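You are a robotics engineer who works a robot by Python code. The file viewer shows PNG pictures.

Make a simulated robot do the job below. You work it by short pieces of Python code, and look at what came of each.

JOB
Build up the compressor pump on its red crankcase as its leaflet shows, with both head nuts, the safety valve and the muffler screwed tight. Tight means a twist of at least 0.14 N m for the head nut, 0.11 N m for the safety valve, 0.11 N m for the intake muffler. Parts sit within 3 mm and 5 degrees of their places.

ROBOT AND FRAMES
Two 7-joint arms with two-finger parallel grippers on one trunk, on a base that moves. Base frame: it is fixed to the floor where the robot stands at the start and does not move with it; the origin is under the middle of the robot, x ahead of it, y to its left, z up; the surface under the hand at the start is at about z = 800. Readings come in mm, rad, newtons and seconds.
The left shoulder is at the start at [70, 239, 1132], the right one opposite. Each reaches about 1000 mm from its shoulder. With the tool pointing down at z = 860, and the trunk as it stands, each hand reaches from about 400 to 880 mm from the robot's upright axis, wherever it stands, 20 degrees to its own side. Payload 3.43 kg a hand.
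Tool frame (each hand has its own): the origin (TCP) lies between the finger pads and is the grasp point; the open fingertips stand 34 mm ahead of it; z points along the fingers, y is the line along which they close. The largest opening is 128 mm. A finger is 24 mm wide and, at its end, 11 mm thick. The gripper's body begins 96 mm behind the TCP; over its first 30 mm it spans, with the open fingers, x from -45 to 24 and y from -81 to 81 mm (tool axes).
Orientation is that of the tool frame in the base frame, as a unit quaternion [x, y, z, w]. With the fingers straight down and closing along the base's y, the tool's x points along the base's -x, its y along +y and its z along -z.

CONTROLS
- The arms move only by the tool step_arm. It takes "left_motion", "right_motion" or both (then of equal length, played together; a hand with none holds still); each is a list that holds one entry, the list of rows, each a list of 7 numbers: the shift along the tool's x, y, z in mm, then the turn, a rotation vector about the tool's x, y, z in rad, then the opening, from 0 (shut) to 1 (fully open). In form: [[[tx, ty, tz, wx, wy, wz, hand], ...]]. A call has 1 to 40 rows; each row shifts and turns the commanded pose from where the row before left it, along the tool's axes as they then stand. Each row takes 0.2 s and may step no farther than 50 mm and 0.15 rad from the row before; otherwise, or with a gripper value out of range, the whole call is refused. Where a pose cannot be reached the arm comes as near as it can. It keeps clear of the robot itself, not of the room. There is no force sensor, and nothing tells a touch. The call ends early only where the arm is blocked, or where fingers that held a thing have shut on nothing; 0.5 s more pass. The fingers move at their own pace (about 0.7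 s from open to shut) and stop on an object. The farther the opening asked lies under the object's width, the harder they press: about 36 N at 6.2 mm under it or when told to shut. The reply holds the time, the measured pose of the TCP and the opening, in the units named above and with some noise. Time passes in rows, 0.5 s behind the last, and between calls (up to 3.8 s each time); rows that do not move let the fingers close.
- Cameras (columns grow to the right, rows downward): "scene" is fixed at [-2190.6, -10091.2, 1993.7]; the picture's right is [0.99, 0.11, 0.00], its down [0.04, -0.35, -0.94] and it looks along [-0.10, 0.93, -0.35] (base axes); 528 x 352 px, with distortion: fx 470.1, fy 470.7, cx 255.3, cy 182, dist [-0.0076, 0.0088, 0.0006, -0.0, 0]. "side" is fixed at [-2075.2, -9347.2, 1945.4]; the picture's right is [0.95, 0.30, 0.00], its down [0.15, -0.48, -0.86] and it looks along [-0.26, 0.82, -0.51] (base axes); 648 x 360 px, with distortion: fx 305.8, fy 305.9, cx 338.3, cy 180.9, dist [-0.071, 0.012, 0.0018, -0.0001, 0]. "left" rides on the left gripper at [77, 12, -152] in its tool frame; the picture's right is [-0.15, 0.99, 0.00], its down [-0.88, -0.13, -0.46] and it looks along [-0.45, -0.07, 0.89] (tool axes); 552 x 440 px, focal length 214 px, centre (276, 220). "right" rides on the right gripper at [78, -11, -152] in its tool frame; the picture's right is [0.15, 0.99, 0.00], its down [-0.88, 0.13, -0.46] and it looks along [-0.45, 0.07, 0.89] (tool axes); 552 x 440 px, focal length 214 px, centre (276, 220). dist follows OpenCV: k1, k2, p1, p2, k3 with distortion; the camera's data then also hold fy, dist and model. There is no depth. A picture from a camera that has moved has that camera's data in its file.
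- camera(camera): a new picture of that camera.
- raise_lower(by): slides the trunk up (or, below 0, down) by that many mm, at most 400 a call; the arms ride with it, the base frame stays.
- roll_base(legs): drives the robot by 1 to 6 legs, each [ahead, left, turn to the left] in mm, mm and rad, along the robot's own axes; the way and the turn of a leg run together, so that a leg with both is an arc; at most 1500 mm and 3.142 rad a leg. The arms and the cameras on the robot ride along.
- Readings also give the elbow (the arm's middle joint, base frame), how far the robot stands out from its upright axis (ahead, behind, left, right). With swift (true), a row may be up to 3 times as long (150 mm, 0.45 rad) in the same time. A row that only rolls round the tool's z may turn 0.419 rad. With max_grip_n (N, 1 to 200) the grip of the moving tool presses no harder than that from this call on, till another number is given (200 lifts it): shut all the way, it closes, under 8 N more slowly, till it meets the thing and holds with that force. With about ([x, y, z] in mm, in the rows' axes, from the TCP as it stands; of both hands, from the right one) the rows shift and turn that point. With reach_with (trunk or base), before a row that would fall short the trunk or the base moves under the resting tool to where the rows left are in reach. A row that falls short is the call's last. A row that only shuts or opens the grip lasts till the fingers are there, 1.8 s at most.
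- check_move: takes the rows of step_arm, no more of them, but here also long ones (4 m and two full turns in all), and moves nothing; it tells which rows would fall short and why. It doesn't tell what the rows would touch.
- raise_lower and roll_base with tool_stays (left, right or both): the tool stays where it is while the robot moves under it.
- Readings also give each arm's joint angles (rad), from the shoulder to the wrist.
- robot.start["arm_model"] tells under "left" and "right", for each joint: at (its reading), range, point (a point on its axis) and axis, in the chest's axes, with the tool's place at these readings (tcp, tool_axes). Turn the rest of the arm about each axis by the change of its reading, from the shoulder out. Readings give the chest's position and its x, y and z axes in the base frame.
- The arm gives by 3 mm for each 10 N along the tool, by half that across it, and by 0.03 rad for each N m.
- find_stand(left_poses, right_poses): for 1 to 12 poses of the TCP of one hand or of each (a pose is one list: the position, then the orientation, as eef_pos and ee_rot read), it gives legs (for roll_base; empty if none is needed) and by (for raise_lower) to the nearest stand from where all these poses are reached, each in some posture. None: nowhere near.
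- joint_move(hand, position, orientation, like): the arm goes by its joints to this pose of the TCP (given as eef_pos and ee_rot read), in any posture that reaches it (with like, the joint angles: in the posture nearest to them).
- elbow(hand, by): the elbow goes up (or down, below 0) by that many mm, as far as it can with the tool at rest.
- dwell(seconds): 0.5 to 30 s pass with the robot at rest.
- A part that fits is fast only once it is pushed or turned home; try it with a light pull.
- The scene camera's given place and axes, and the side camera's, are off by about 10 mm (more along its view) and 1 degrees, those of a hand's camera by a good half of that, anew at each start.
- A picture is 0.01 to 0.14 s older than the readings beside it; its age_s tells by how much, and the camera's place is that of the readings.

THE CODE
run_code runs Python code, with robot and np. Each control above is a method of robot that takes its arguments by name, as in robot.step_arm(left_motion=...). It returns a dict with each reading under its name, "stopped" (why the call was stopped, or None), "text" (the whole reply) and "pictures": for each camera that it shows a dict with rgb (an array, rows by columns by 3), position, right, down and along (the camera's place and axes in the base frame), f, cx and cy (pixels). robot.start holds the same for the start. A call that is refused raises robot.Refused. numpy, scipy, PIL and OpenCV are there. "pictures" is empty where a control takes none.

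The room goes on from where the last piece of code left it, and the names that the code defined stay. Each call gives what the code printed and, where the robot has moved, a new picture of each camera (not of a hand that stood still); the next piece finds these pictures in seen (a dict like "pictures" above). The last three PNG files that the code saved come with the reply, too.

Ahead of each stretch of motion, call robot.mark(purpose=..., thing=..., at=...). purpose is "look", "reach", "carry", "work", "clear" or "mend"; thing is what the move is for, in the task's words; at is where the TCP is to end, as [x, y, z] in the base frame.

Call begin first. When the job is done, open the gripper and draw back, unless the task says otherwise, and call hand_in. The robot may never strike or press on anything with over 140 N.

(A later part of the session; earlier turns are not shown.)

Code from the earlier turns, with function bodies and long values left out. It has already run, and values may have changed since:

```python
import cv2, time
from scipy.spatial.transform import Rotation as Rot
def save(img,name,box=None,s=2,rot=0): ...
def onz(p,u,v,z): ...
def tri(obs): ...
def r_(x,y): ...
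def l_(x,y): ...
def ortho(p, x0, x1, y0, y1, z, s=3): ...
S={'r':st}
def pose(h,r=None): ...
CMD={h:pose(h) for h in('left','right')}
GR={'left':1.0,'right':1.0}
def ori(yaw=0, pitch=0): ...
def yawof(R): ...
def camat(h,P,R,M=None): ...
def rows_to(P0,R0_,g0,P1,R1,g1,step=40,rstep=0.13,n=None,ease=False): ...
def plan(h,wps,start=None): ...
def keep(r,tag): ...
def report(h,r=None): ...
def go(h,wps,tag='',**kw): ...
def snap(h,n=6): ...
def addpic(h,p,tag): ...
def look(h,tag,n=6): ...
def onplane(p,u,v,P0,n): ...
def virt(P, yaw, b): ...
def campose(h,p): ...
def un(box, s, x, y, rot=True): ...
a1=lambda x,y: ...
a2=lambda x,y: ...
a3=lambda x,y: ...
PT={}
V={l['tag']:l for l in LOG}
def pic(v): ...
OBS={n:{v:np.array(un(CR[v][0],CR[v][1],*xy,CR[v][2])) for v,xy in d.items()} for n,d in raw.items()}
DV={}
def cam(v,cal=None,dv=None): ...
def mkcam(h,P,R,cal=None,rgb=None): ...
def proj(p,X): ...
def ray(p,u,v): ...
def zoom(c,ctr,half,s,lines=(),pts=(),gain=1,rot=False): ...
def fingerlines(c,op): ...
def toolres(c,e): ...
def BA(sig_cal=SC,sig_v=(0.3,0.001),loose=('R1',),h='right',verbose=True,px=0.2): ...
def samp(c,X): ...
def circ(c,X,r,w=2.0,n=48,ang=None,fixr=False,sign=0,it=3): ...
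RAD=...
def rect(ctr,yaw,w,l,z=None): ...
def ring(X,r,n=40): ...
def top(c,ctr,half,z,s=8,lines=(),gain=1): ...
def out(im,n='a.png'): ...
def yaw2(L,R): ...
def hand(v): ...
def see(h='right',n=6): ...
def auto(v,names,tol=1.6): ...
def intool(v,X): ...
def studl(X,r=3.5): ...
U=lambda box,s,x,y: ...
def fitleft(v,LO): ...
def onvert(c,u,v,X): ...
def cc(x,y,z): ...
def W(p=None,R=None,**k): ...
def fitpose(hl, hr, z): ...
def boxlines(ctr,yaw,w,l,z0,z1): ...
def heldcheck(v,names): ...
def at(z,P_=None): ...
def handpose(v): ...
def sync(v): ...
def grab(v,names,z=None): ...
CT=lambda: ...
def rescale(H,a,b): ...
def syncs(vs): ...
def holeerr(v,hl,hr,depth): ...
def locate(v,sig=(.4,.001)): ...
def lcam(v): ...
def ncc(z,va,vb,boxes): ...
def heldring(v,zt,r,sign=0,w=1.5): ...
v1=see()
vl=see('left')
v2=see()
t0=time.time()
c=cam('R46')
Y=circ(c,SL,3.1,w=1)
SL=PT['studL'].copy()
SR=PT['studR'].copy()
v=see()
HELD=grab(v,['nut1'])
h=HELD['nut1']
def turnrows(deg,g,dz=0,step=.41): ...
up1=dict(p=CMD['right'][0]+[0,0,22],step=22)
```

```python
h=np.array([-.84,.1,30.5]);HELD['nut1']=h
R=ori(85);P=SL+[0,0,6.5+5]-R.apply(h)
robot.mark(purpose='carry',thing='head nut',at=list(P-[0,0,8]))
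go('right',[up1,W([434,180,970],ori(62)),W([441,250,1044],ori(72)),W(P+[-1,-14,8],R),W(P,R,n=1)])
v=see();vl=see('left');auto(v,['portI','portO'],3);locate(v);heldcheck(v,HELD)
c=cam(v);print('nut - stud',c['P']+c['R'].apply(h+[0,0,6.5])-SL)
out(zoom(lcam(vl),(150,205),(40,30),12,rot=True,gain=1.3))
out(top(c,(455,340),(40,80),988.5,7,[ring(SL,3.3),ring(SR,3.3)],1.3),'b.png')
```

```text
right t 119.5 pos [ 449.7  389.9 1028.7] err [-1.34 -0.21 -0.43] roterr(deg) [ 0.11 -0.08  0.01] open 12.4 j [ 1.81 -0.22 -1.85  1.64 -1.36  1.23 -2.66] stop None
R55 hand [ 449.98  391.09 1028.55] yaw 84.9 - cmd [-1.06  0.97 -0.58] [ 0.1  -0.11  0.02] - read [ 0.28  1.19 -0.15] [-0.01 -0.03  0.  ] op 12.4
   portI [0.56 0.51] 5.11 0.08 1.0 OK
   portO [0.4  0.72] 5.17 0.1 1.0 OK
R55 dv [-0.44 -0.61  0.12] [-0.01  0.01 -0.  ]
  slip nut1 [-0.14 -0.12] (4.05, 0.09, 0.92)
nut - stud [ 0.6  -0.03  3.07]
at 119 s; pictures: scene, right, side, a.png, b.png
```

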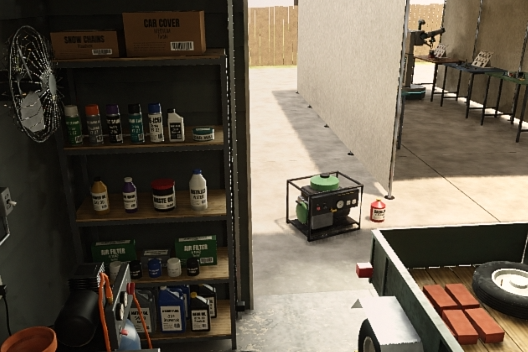

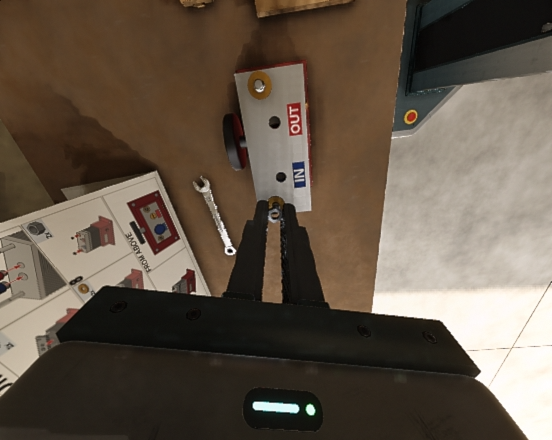

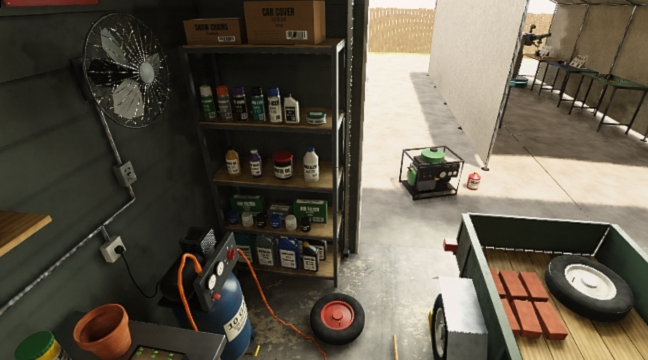

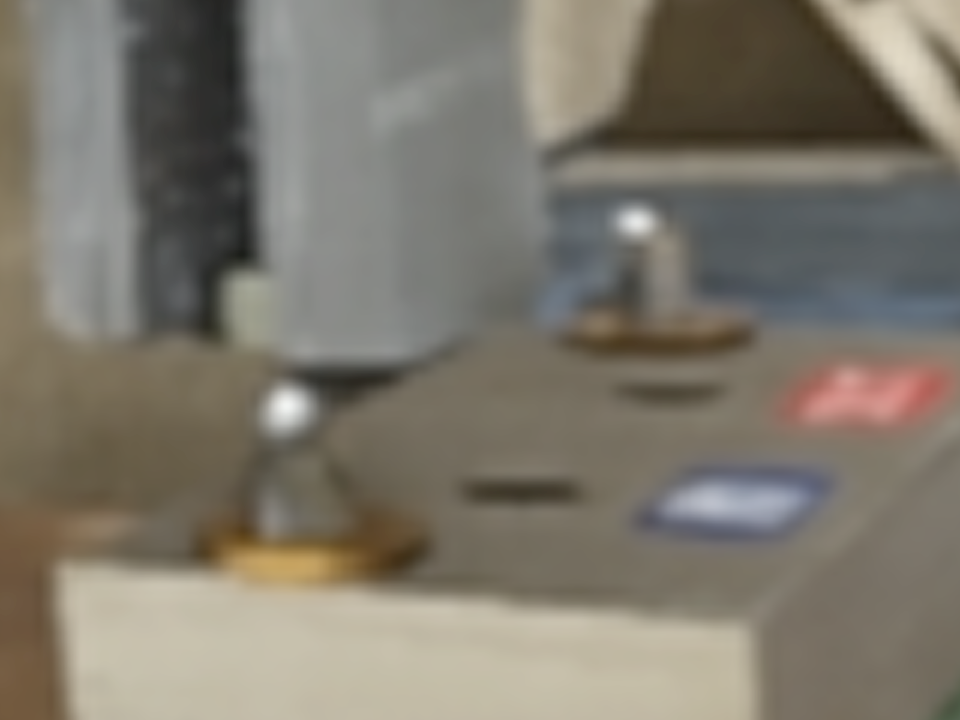

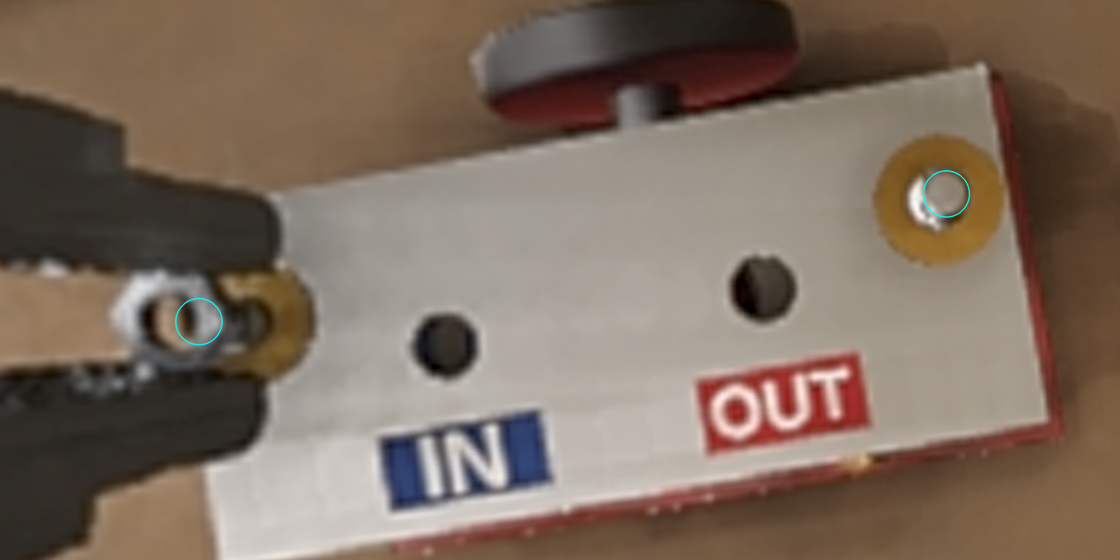

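```python
go('right',[dict(p=CMD['right'][0]+[-.45,.1,-8],n=3)])
def status(target,refs=('portI','portO'),name='nut1',pics=True):
    v=see();vl=see('left');auto(v,refs,3);locate(v);c=cam(v)
    if name: heldcheck(v,[name]);print('TCP',c['P'],'-cmd',c['P']-CMD['right'][0],'nut bottom - stud tip',c['P']+c['R'].apply(HELD[name]+[0,0,6.5])-target)
    if pics: out(np.hstack([zoom(lcam(vl),(150,205),(35,25),12,rot=True,gain=1.3),top(c,target,(25,25),988.5,12,[ring(target,3.3)],1.5)]))
    return v
v=status(SL)
```

```text
right t 120.5 pos [ 448.8  391.1 1021.4] err [-1.79  0.89  0.27] roterr(deg) [ 0.11 -0.08  0.01] open 12.4 j [ 1.8  -0.22 -1.86  1.64 -1.37  1.22 -2.65] stop None
R56 hand [ 448.9   391.4  1021.76] yaw 84.91 - cmd [-1.69  1.19  0.63] [ 0.06 -0.13  0.03] - read [0.1  0.3  0.36] [-0.05 -0.05  0.02] op 12.4
   portI [0.54 1.12] 5.19 0.1 1.0 OK
   portO [0.54 1.03] 5.22 0.09 1.0 OK
R56 dv [-0.49 -0.98 -0.18] [-0.01  0.01 -0.01]
  slip nut1 [ 0.   -0.23] (4.14, 0.11, 0.96)
TCP [ 448.4   390.43 1021.58] -cmd [-2.19  0.22  0.45] nut bottom - stud tip [-0.53 -0.1  -4.03]
at 121 s; pictures: scene, right, side, a.png
```

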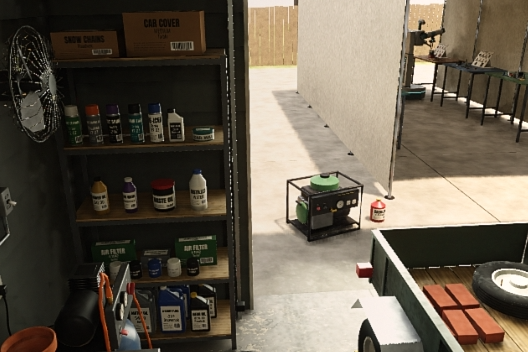

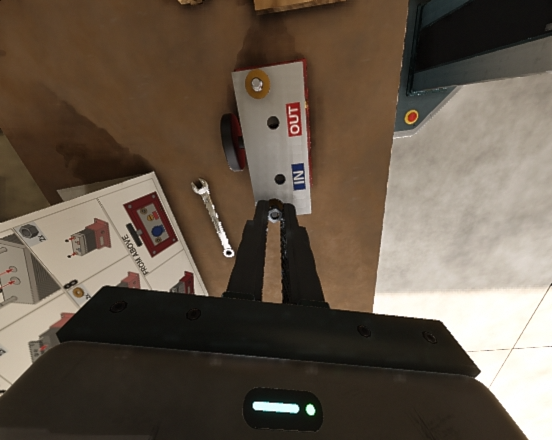

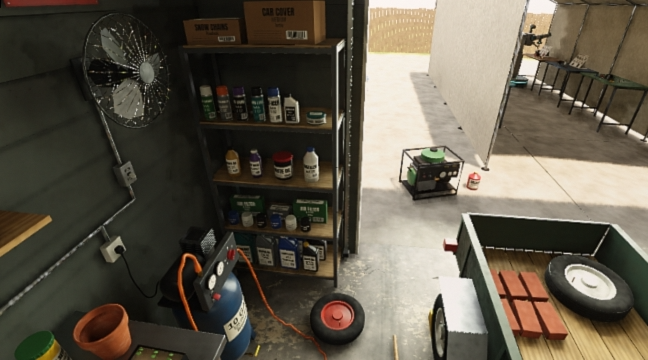

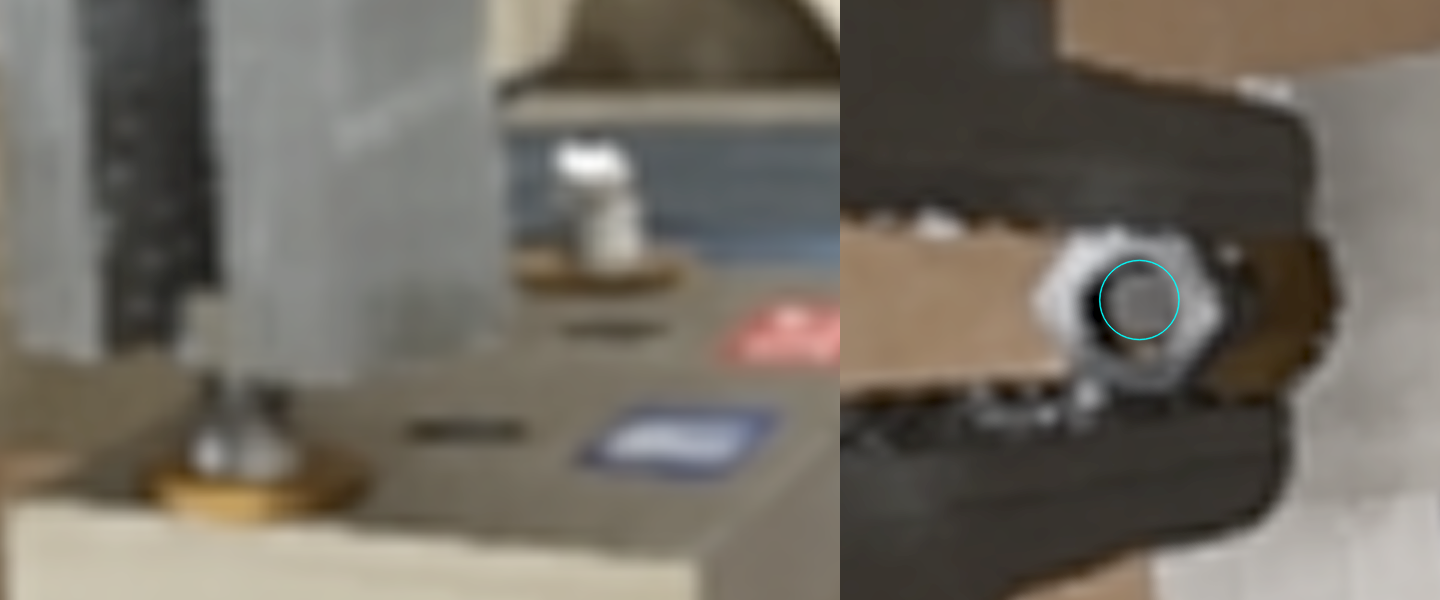

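```python
robot.mark(purpose='work',thing='head nut',at=[SL[0],SL[1],1011.5])
go('right',[dict(p=CMD['right'][0]+[.3,0,-3],n=2)])
v=status(SL)
```

```text
right t 121.3 pos [ 448.9  391.1 1019.3] err [-1.99  0.89  1.17] roterr(deg) [0.04 0.   0.01] open 12.4 j [ 1.8  -0.22 -1.86  1.64 -1.37  1.22 -2.65] stop None
R57 hand [ 449.21  392.05 1019.33] yaw 84.88 - cmd [-1.68  1.84  1.2 ] [ 0.06 -0.06 -0.01] - read [0.31 0.95 0.03] [ 0.03 -0.07 -0.02] op 12.4
   portI [0.63 1.87] 5.15 0.09 1.0 OK
   portO [0.64 1.75] 5.25 0.01 1.0 OK
R57 dv [-0.58 -1.65 -0.29] [-0.02  0.01 -0.01]
  slip nut1 [0.52 0.6 ] (3.54, 0.22, 0.96)
TCP [ 448.62  390.4  1019.05] -cmd [-2.27  0.18  0.92] nut bottom - stud tip [-0.35 -0.14 -6.56]
at 121 s; pictures: scene, side, a.png
```

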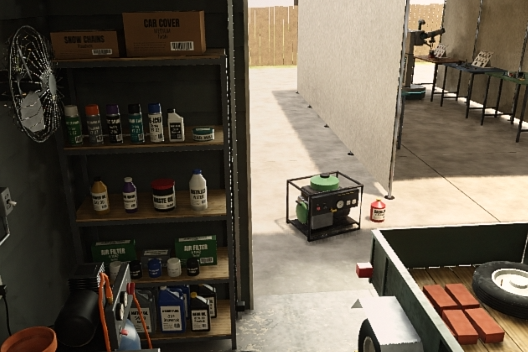

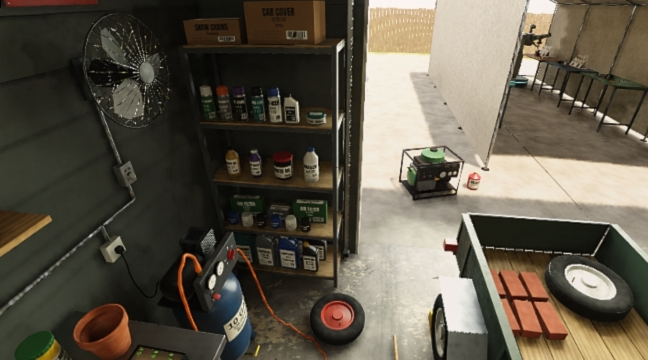

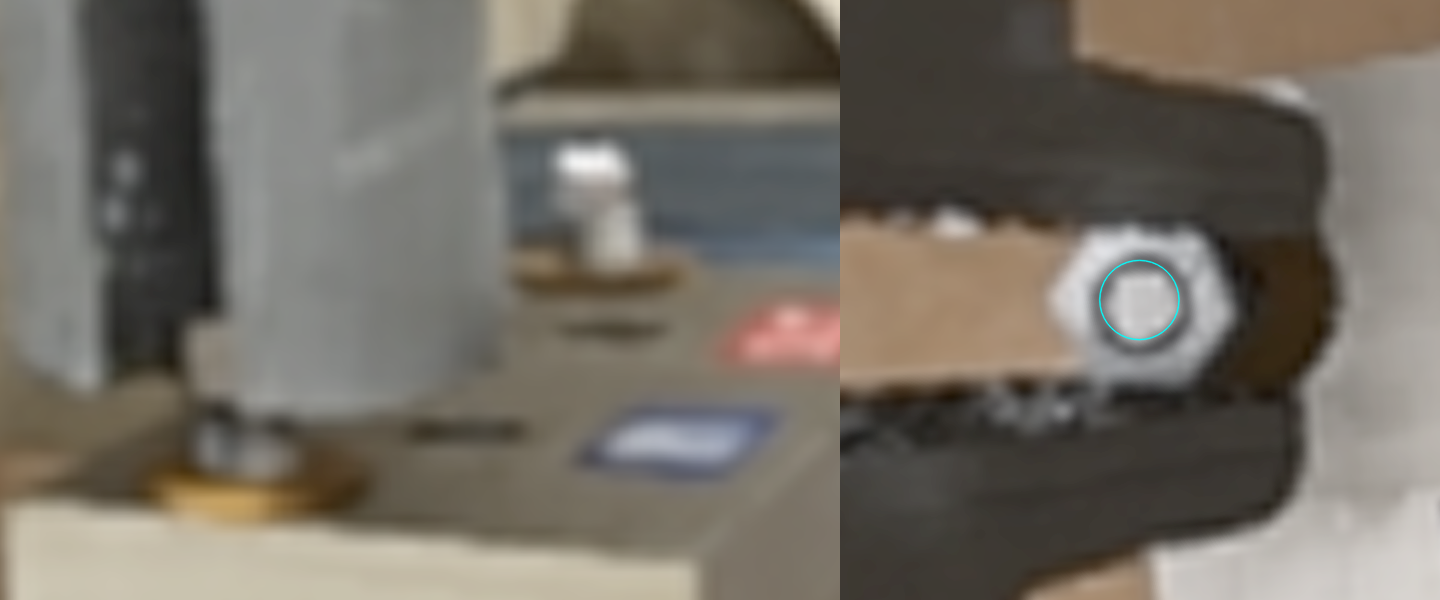

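```python
go('right',[dict(p=CMD['right'][0]+[.1,0,-4],n=2)])
v=status(SL)
```

```text
right t 122.0 pos [ 448.5  391.1 1015.3] err [-2.49  0.89  1.17] roterr(deg) [ 0.11 -0.08  0.01] open 12.4 j [ 1.79 -0.22 -1.87  1.64 -1.38  1.22 -2.65] stop None
R58 hand [ 448.92  391.69 1015.92] yaw 84.85 - cmd [-2.07  1.47  1.79] [ 0.02 -0.08 -0.03] - read [0.42 0.59 0.62] [-0.09  0.   -0.04] op 12.4
   portI [0.21 0.95] 5.19 0.1 1.0 OK
   portO [0.14 0.98] 5.24 0.1 1.0 OK
R58 dv [-0.16 -0.9  -0.07] [-0.01  0.    0.  ]
  slip nut1 [-0.19  0.72] (2.87, 0.11, 1.0)
TCP [ 448.75  390.78 1015.86] -cmd [-2.24  0.57  1.72] nut bottom - stud tip [-0.21  0.22 -9.75]
at 122 s; pictures: scene, right, side, a.png
```

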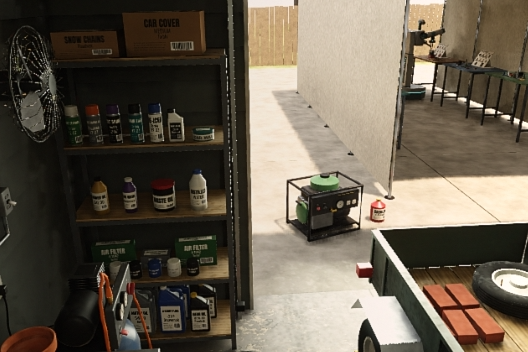

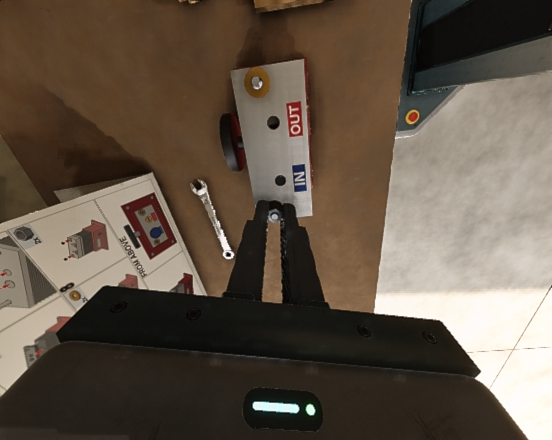

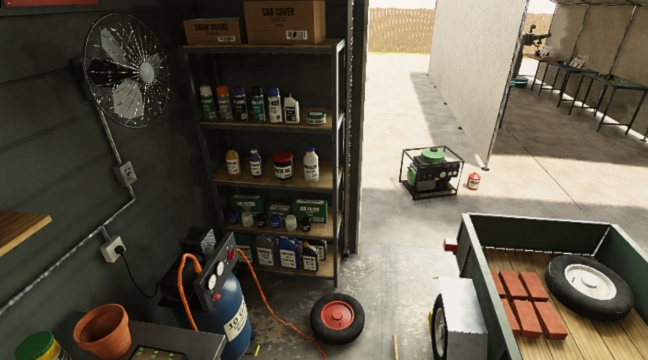

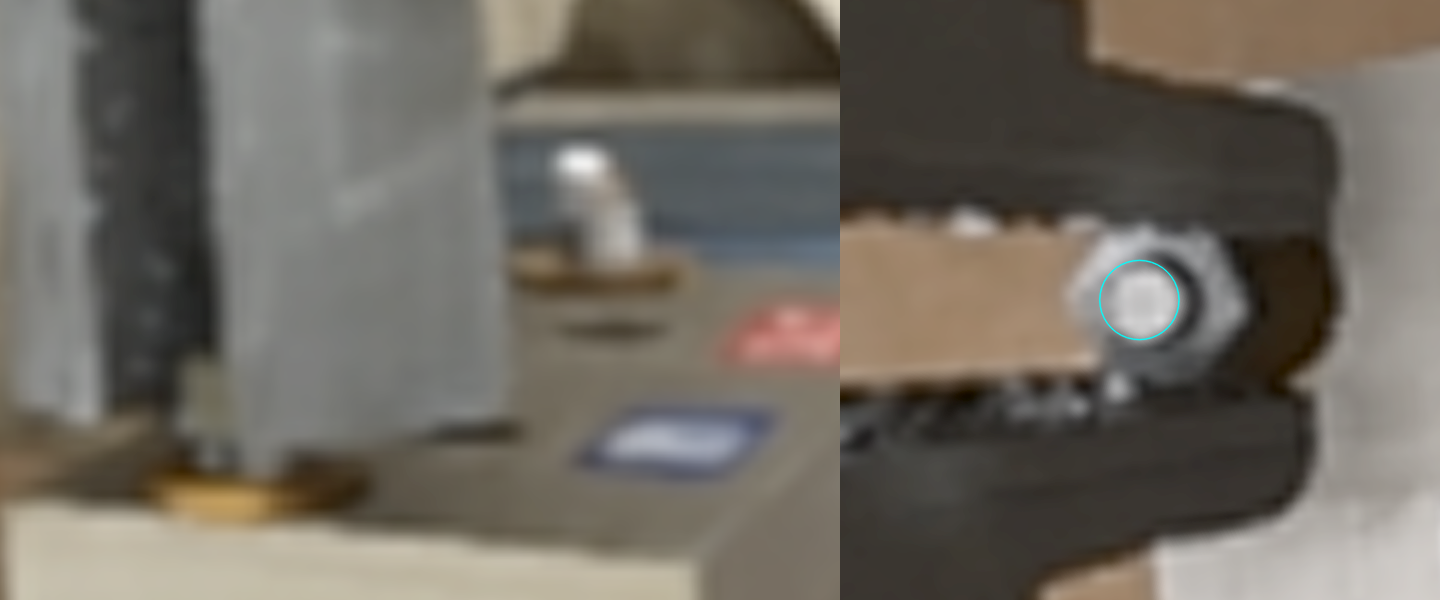

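```python
def play(rows,about=None,**kw):
    if about is not None: kw['about']=[float(a) for a in about]
    r=robot.step_arm(right_motion=[rows],**kw)
    a=np.zeros(3) if about is None else np.array(about,float)
    P_,R_=CMD['right'];Q=P_+R_.apply(a)
    for w in rows:
        Q=Q+R_.apply(w[:3]);R_=R_*Rot.from_rotvec(w[3:6])
    CMD['right']=(Q-R_.apply(a),R_);GR['right']=rows[-1][6];S['r']=r;report('right')
    if r['stopped']: print(r['text'])
    return r
rows=[[0,0,1.5,0,0,0,0]]+turnrows(300,0,1.2)
try: r=play(rows,about=[h[0],h[1],0])
except robot.Refused as e: print('refused',e)
v=status(SL,('portI','portO','boltFL','boltBL'))
```

```text
right t 125.7 pos [ 449.4  390.6 1013.9] err [-2.31 -0.07  2.46] roterr(deg) [-0.17  0.2   0.32] open 12.4 j [ 2.09 -0.36 -2.16  1.63 -0.97  0.85  2.4 ] stop None
R59 hand [ 449.57  391.85 1014.64] yaw 145.11 - cmd [-2.14  1.18  3.21] [-0.15  0.21  0.23] - read [0.17 1.25 0.74] [ 0.02  0.01 -0.08] op 12.4
   portI [0.19 0.84] 5.13 0.09 1.0 OK
   portO [0.17 0.83] 5.17 0.01 1.0 OK
   boltFL [-0.43  0.16] 3.94 0.14 0.58 -
   boltBL [0.58 0.47] 5.87 0.12 1.0 OK
R59 dv [-0.17 -0.77  0.1 ] [0.02 0.04 0.02]
  slip nut1 [-1.33  0.6 ] (2.75, 0.1, 0.94)
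TCP [ 449.4   391.08 1014.74] -cmd [-2.32  0.41  3.31] nut bottom - stud tip [ -0.49  -0.02 -10.86]
at 126 s; pictures: scene, right, side, a.png
```

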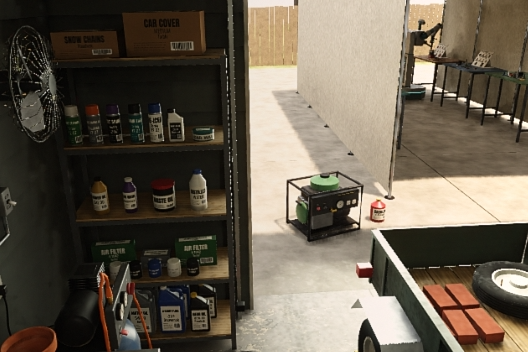

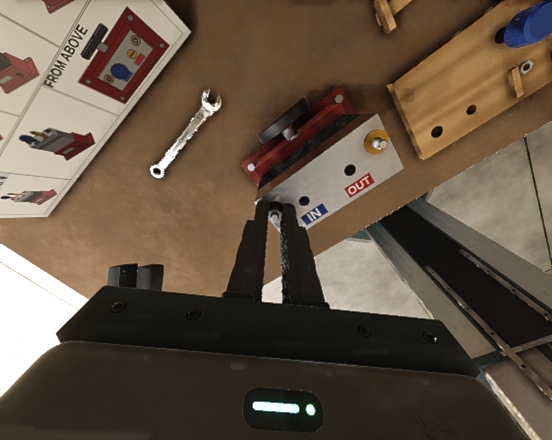

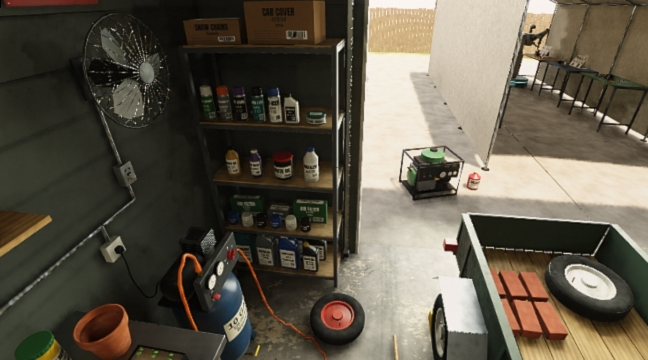

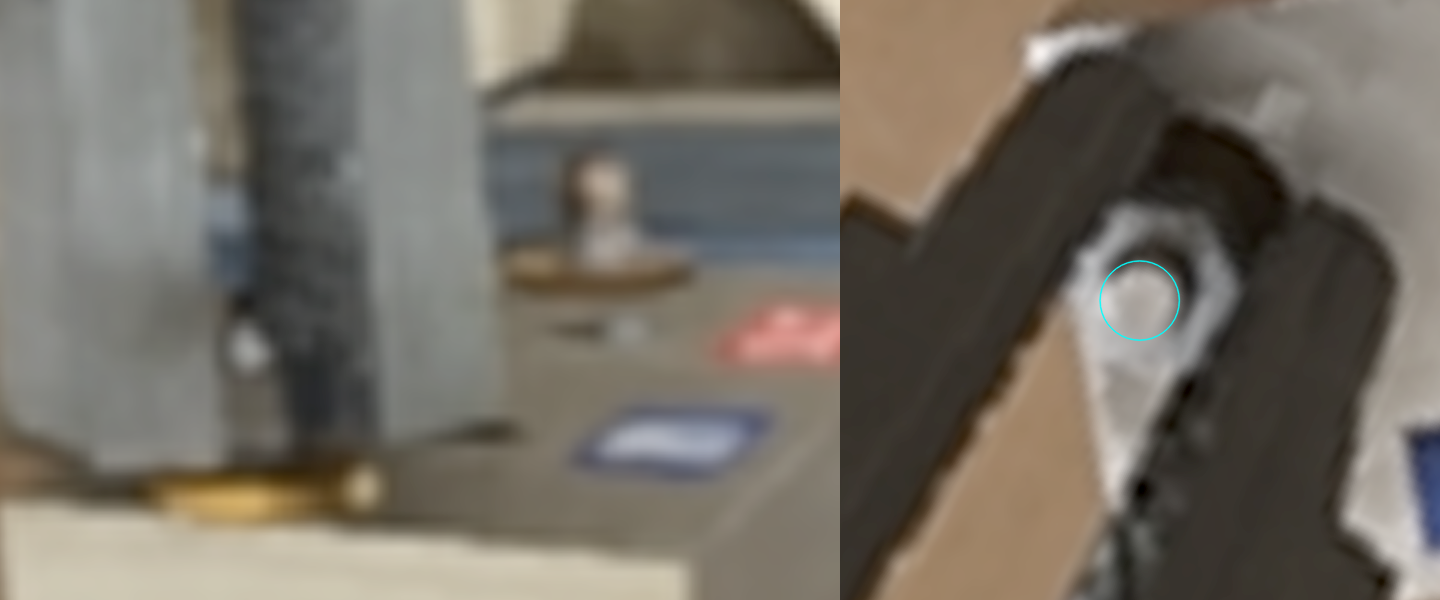

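```python
def stroke(ax,ztcp,back=300,fwd=300,go_=.175,pitch=1.25,off=(-2.25,.4,1.0),pre=.5,**kw):
    P_,R_=CMD['right'];T=np.array([ax[0],ax[1],ztcp])-off
    d=R_.inv().apply(T-P_)
    rows=[[0,0,float(d[2]),0,0,0,go_],[float(d[0]),float(d[1]),0,0,0,0,go_]]+turnrows(-back,go_)+[[0,0,0,0,0,0,0.]]
    if fwd: rows+=turnrows(fwd,0,pre+pitch*fwd/360)
    return play(rows,**kw)
r=stroke(SL,1014.8)
v=status(SL,('portI','portO','boltBL'))
```

```text
right t 132.9 pos [ 448.2  391.6 1012.9] err [-3.1   0.46  0.64] roterr(deg) [-0.13  0.31  0.21] open 12.4 j [ 1.95 -0.29 -2.03  1.63 -1.18  1.01  2.51] stop None
R60 hand [ 448.68  393.01 1013.69] yaw 145.1 - cmd [-2.62  1.87  1.43] [-0.07  0.2   0.22] - read [0.48 1.41 0.79] [ 0.07 -0.11  0.01] op 12.4
   portI [-0.08  1.64] 5.16 0.1 1.0 OK
   portO [-0.04  1.44] 5.14 0.1 1.0 OK
   boltBL [0.46 1.1 ] 5.91 0.21 1.0 OK
R60 dv [-0.02 -1.43 -0.05] [0.02 0.04 0.03]
  slip nut1 [-1.4   0.44] (2.83, 0.12, 0.98)
TCP [ 448.66  391.58 1013.64] -cmd [-2.64  0.44  1.38] nut bottom - stud tip [ -1.23   0.54 -11.97]
at 133 s; pictures: scene, side, a.png
```

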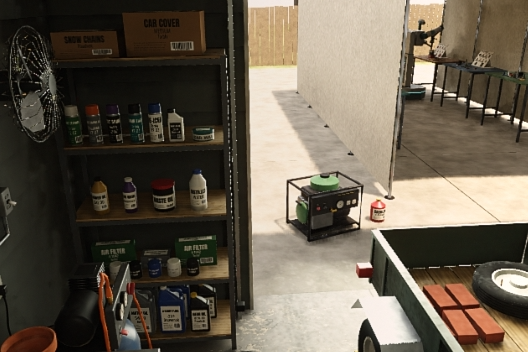

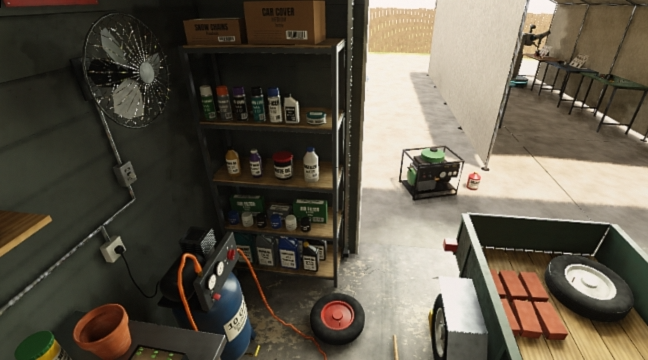

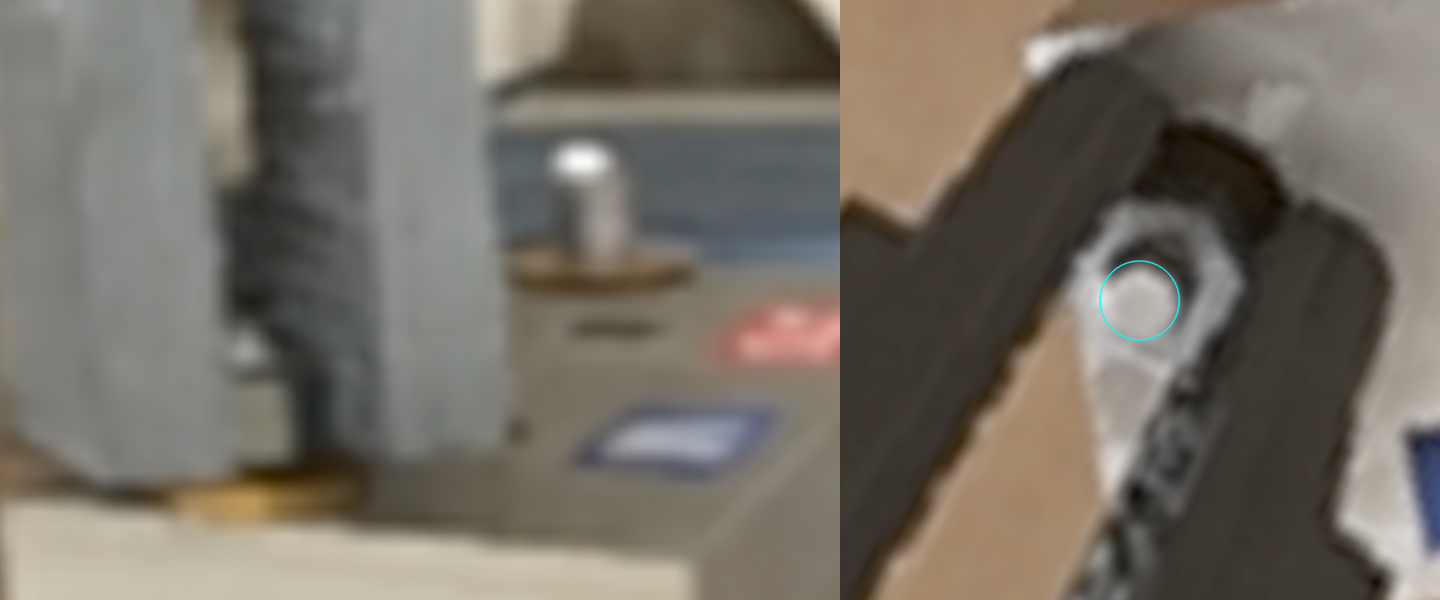

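```python
r=stroke(SL,1013.7,off=(-2.4,.4,1.0))
v=status(SL,('portI','portO','boltBL'))
out(np.hstack([top(cam(u),SL,(14,14),983,14,[ring(at(983,SL),7.5)],1.5) for u in('R59','R60',v)]),'b.png')
```

```text
right t 140.4 pos [ 448.8  392.1 1012.3] err [-2.65  0.96  1.14] roterr(deg) [-0.17  0.2   0.1 ] open 12.4 j [ 1.94 -0.28 -2.02  1.63 -1.2   1.03  2.52] stop None
R61 hand [ 448.67  392.11 1012.73] yaw 144.85 - cmd [-2.77  0.97  1.57] [-0.15  0.2  -0.03] - read [-0.13  0.01  0.43] [ 0.02 -0.   -0.13] op 12.4
   portI [0.27 0.46] 5.17 0.1 1.0 OK
   portO [0.18 0.3 ] 5.18 0.09 1.0 OK
   boltBL [ 0.86 -0.24] 5.7 0.11 1.0 OK
R61 dv [-0.27 -0.35  0.03] [0.06 0.06 0.04]
  slip nut1 [-1.7   0.59] (3.01, 0.21, 0.96)
TCP [ 448.4   391.76 1012.76] -cmd [-3.05  0.62  1.6 ] nut bottom - stud tip [ -1.49   0.7  -12.84]
at 140 s; pictures: scene, side, a.png, b.png
```

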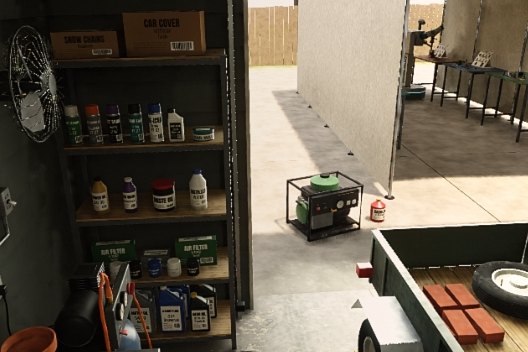

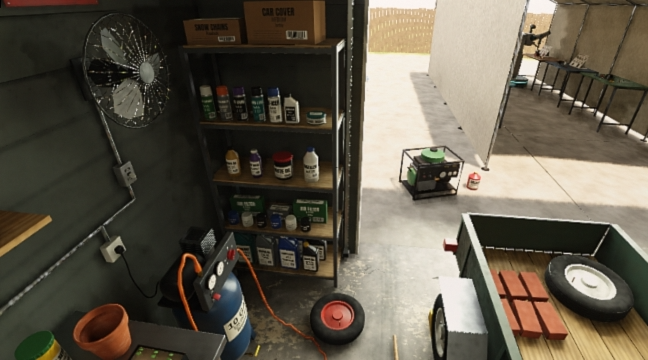

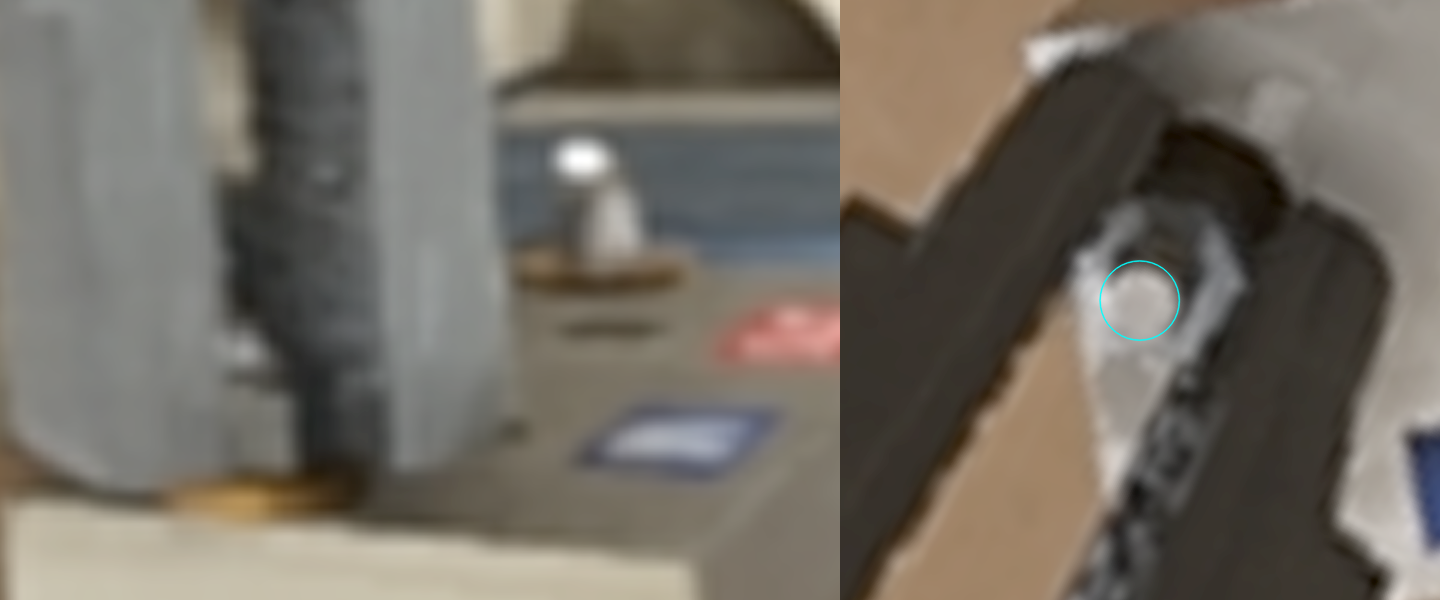

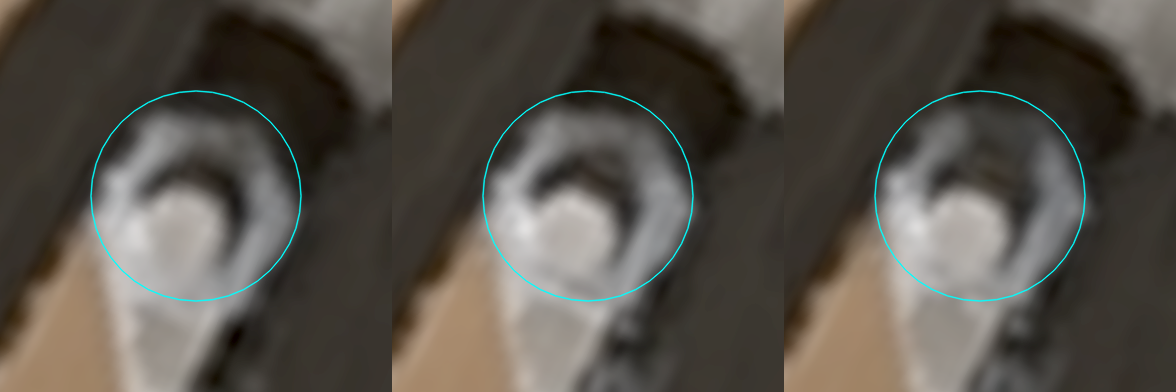

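```python
r=stroke(SL,1012.9,fwd=140,off=(-2.6,.5,1.0),pre=.2)
tot=140
while r['right_opening']<12.65 and not r['stopped'] and tot<300:
    r=play(turnrows(80,0,.28));tot+=80
print('turned',tot)
v=status(SL,('portI','portO','boltBL'))
out(np.hstack([top(cam(u),SL,(14,14),982,14,gain=1.5) for u in('R61',v)]),'b.png')
```

```text
right t 146.5 pos [ 449.   391.6 1011.4] err [-2.65  0.56  0.19] roterr(deg) [-0.36  0.04  0.35] open 12.4 j [ 1.75 -0.22 -1.83  1.63 -1.41  1.27 -0.21] stop None
right t 147.9 pos [ 448.7  391.6 1011.1] err [-2.95  0.56  0.17] roterr(deg) [-0.31  0.05  0.15] open 12.4 j [ 1.81 -0.23 -1.89  1.63 -1.35  1.19  1.18] stop None
right t 149.3 pos [ 449.   391.3 1012.6] err [-2.65  0.26  1.95] roterr(deg) [-0.24  0.35 -0.05] open 12.4 j [ 1.92 -0.28 -2.    1.63 -1.22  1.04  2.53] stop None
turned 300
R62 hand [ 448.97  391.58 1012.74] yaw 144.71 - cmd [-2.68  0.54  2.09] [-0.21  0.27 -0.17] - read [-0.03  0.28  0.14] [ 0.03 -0.08 -0.13] op 12.4
   portI [-0.05  0.21] 5.15 0.1 1.0 OK
   portO [-0.17 -0.06] 5.15 0.01 1.0 OK
   boltBL [ 0.75 -0.37] 5.93 0.19 1.0 OK
R62 dv [-0.08 -0.08 -0.23] [0.05 0.07 0.05]
  slip nut1 [-0.59  2.18] (4.72, 0.24, 0.85)
TCP [ 448.89  391.5  1012.51] -cmd [-2.76  0.45  1.86] nut bottom - stud tip [ -1.06   0.39 -13.09]
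at 149 s; pictures: scene, side, a.png, b.png
```

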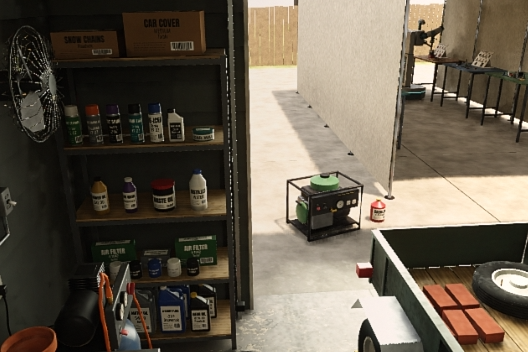

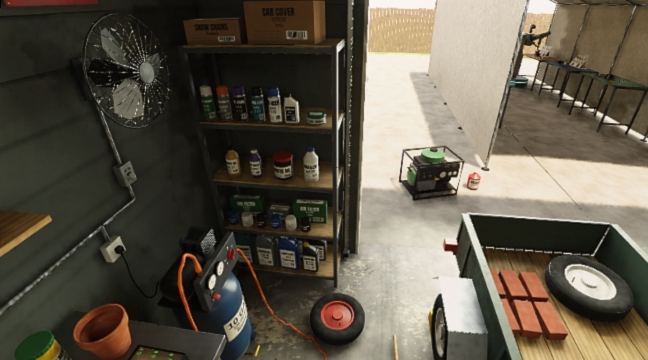

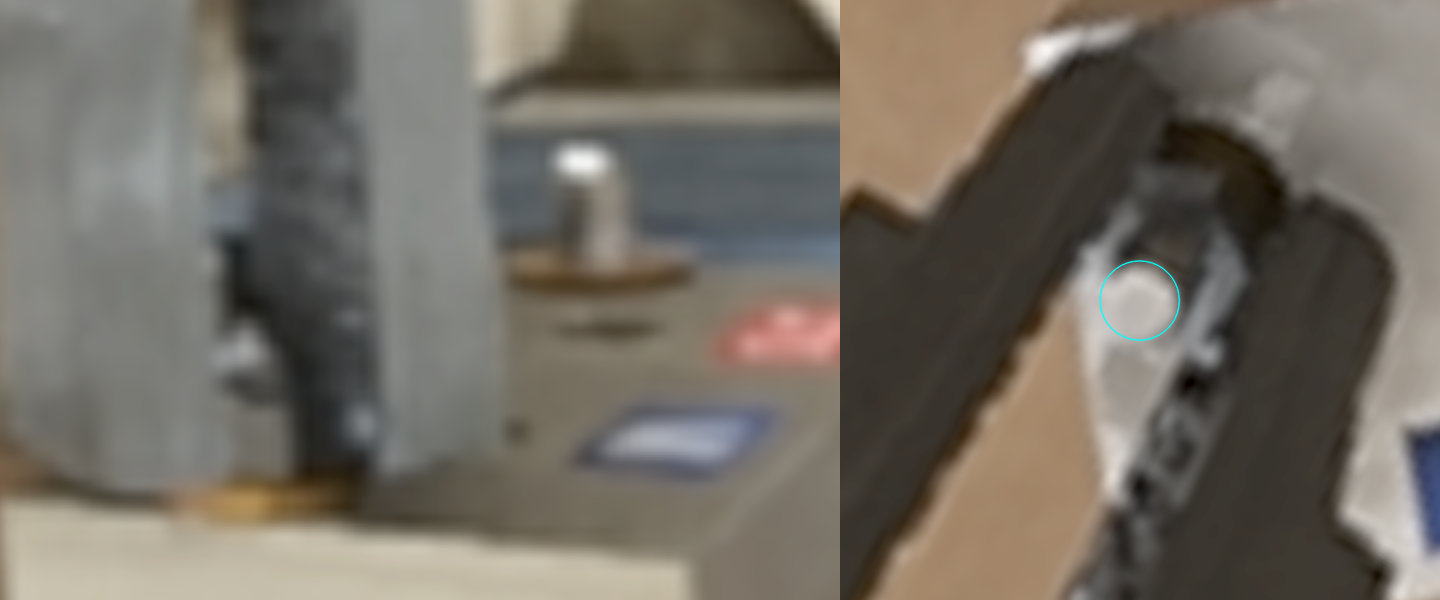

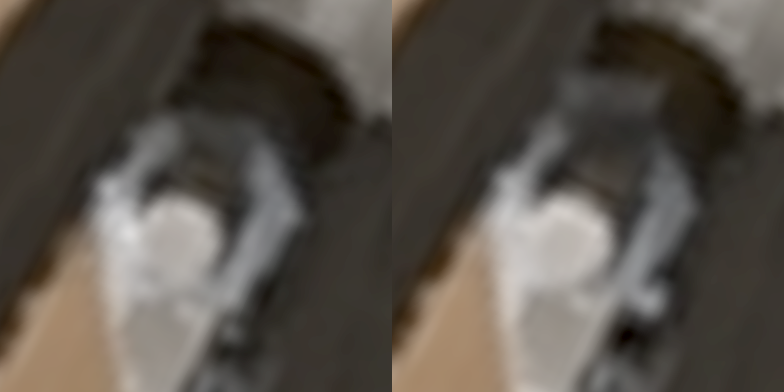

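```python
r=stroke(SL,1012.2,fwd=70,off=(-2.6,.5,1.0),pre=.1)
tot=70
while r['right_opening']<12.65 and not r['stopped'] and tot<300:
    d=min(80,300-tot);r=play(turnrows(d,0,.2));tot+=d
print('turned',tot)
v=status(SL,('portI','portO','boltBL'))
out(np.hstack([top(cam(u),SL,(14,14),981,14,gain=1.5) for u in('R62',v)]),'b.png')
```

```text
right t 154.8 pos [ 449.5  391.3 1012.1] err [-2.15  0.26  1.24] roterr(deg) [-0.19 -0.02  0.41] open 12.4 j [ 1.69 -0.2  -1.77  1.63 -1.48  1.34 -1.42] stop None
right t 156.2 pos [ 448.5  390.9 1011.2] err [-3.15 -0.14  0.54] roterr(deg) [-0.36  0.06  0.03] open 12.4 j [ 1.74 -0.22 -1.83  1.63 -1.42  1.28 -0.03] stop None
right t 157.6 pos [ 448.   390.6 1011.5] err [-3.65 -0.44  1.04] roterr(deg) [-0.35  0.17  0.39] open 12.4 j [ 1.82 -0.24 -1.9   1.63 -1.34  1.18  1.34] stop None
right t 158.9 pos [ 448.5  390.8 1011.2] err [-3.15 -0.24  0.94] roterr(deg) [-0.53  0.2   0.1 ] open 13.4 j [ 1.9  -0.27 -1.99  1.63 -1.24  1.07  2.54] stop None
turned 300
R63 hand [ 449.    392.01 1011.03] yaw 144.84 - cmd [-2.64  0.97  0.77] [-0.43  0.1  -0.04] - read [ 0.5   1.21 -0.17] [ 0.1  -0.09 -0.14] op 13.4
   portI [0.01 0.71] 5.11 0.09 1.0 OK
   portO [-0.08  0.6 ] 5.16 0.01 1.0 OK
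   boltBL [0.58 0.23] 5.9 0.2 1.0 OK
R63 dv [-0.05 -0.62 -0.03] [0.04 0.05 0.04]
  slip nut1 [-0.2   0.05] (4.5, 0.25, 0.75)
TCP [ 448.96  391.39 1011.  ] -cmd [-2.69  0.35  0.74] nut bottom - stud tip [ -0.87   0.13 -14.61]
at 159 s; pictures: scene, side, a.png, b.png
```

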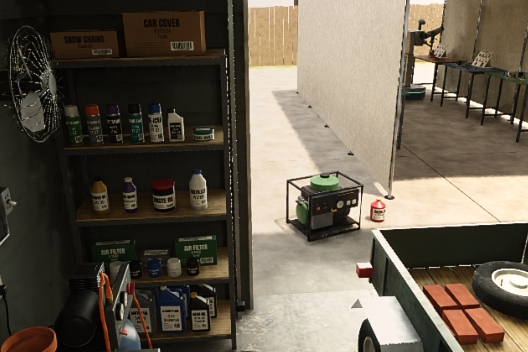

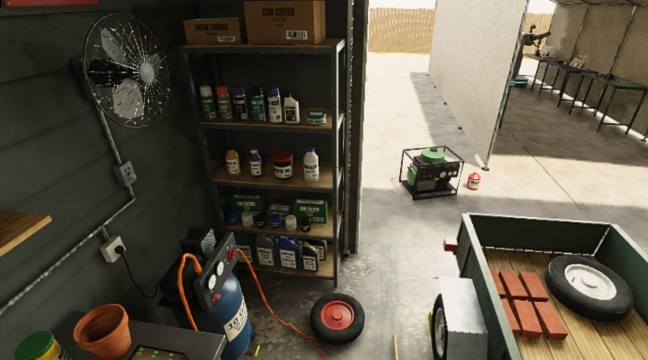

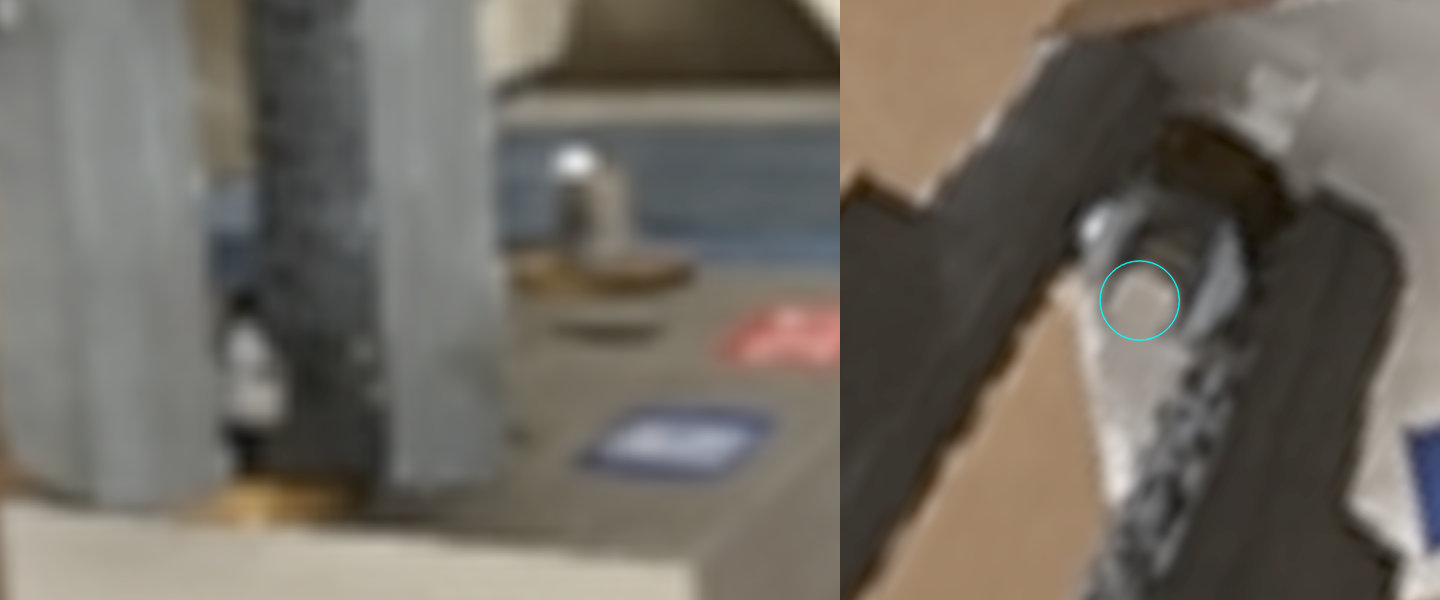

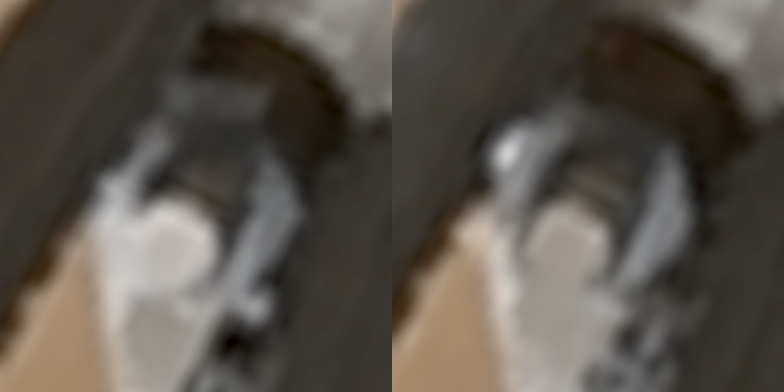

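```python
r=play([[0,0,-.5,0,0,0,.16]]+turnrows(-38,.16)+[[0,0,0,0,0,0,0.]],max_grip_n=32)
va=see();auto(va,['portI','portO']);locate(va)
r=play(turnrows(10,0,step=.09))
vb=status(SL,('portI','portO'))
for u in(va,vb): print(u,np.degrees((cam(u)['R']*V[u]['cmd'][1].inv()).as_rotvec()))
out(np.hstack([top(cam(u),SL,(14,14),981,14,gain=1.5) for u in('R63',va,vb)]),'b.png')
```

```text
right t 160.9 pos [ 448.4  390.8 1011.4] err [-3.25 -0.24  0.64] roterr(deg) [-0.09  0.21  0.44] open 12.9 j [ 1.85 -0.25 -1.93  1.63 -1.31  1.14  1.89] stop None
R64 hand [ 448.23  391.77 1011.47] yaw -176.73 - cmd [-3.42  0.73  0.71] [-0.16  0.1   0.39] - read [-0.17  0.97  0.07] [-0.07 -0.11 -0.05] op 12.9
   portI [-0.69  0.21] 5.04 0.1 1.0 OK
   portO [-0.69  0.25] 5.14 0.09 1.0 OK
R64 dv [ 0.59 -0.25 -0.11] [-0.   -0.01  0.01]
right t 161.8 pos [ 449.9  391.7 1010.8] err [-1.75  0.66  0.04] roterr(deg) [-0.43  0.22  0.81] open 13.4 j [ 1.86 -0.25 -1.94  1.63 -1.29  1.13  2.05] stop None
R65 hand [ 449.43  391.63 1010.86] yaw 173.73 - cmd [-2.22  0.59  0.1 ] [-0.3   0.24  0.85] - read [-0.47 -0.07  0.06] [0.13 0.02 0.04] op 13.4
   portI [0.13 0.32] 5.08 0.07 1.0 OK
   portO [0.16 0.37] 5.11 0.09 1.0 OK
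R65 dv [-0.07 -0.28  0.12] [-0.01  0.   -0.  ]
  slip nut1 [-1.36 -0.54] (3.87, 0.19, 0.83)
TCP [ 449.35  391.34 1010.98] -cmd [-2.29  0.3   0.22] nut bottom - stud tip [ -0.63  -0.27 -14.62]
R64 [-0.16  0.09  0.4 ]
R65 [-0.31  0.24  0.84]
at 162 s; pictures: scene, right, side, a.png, b.png
```

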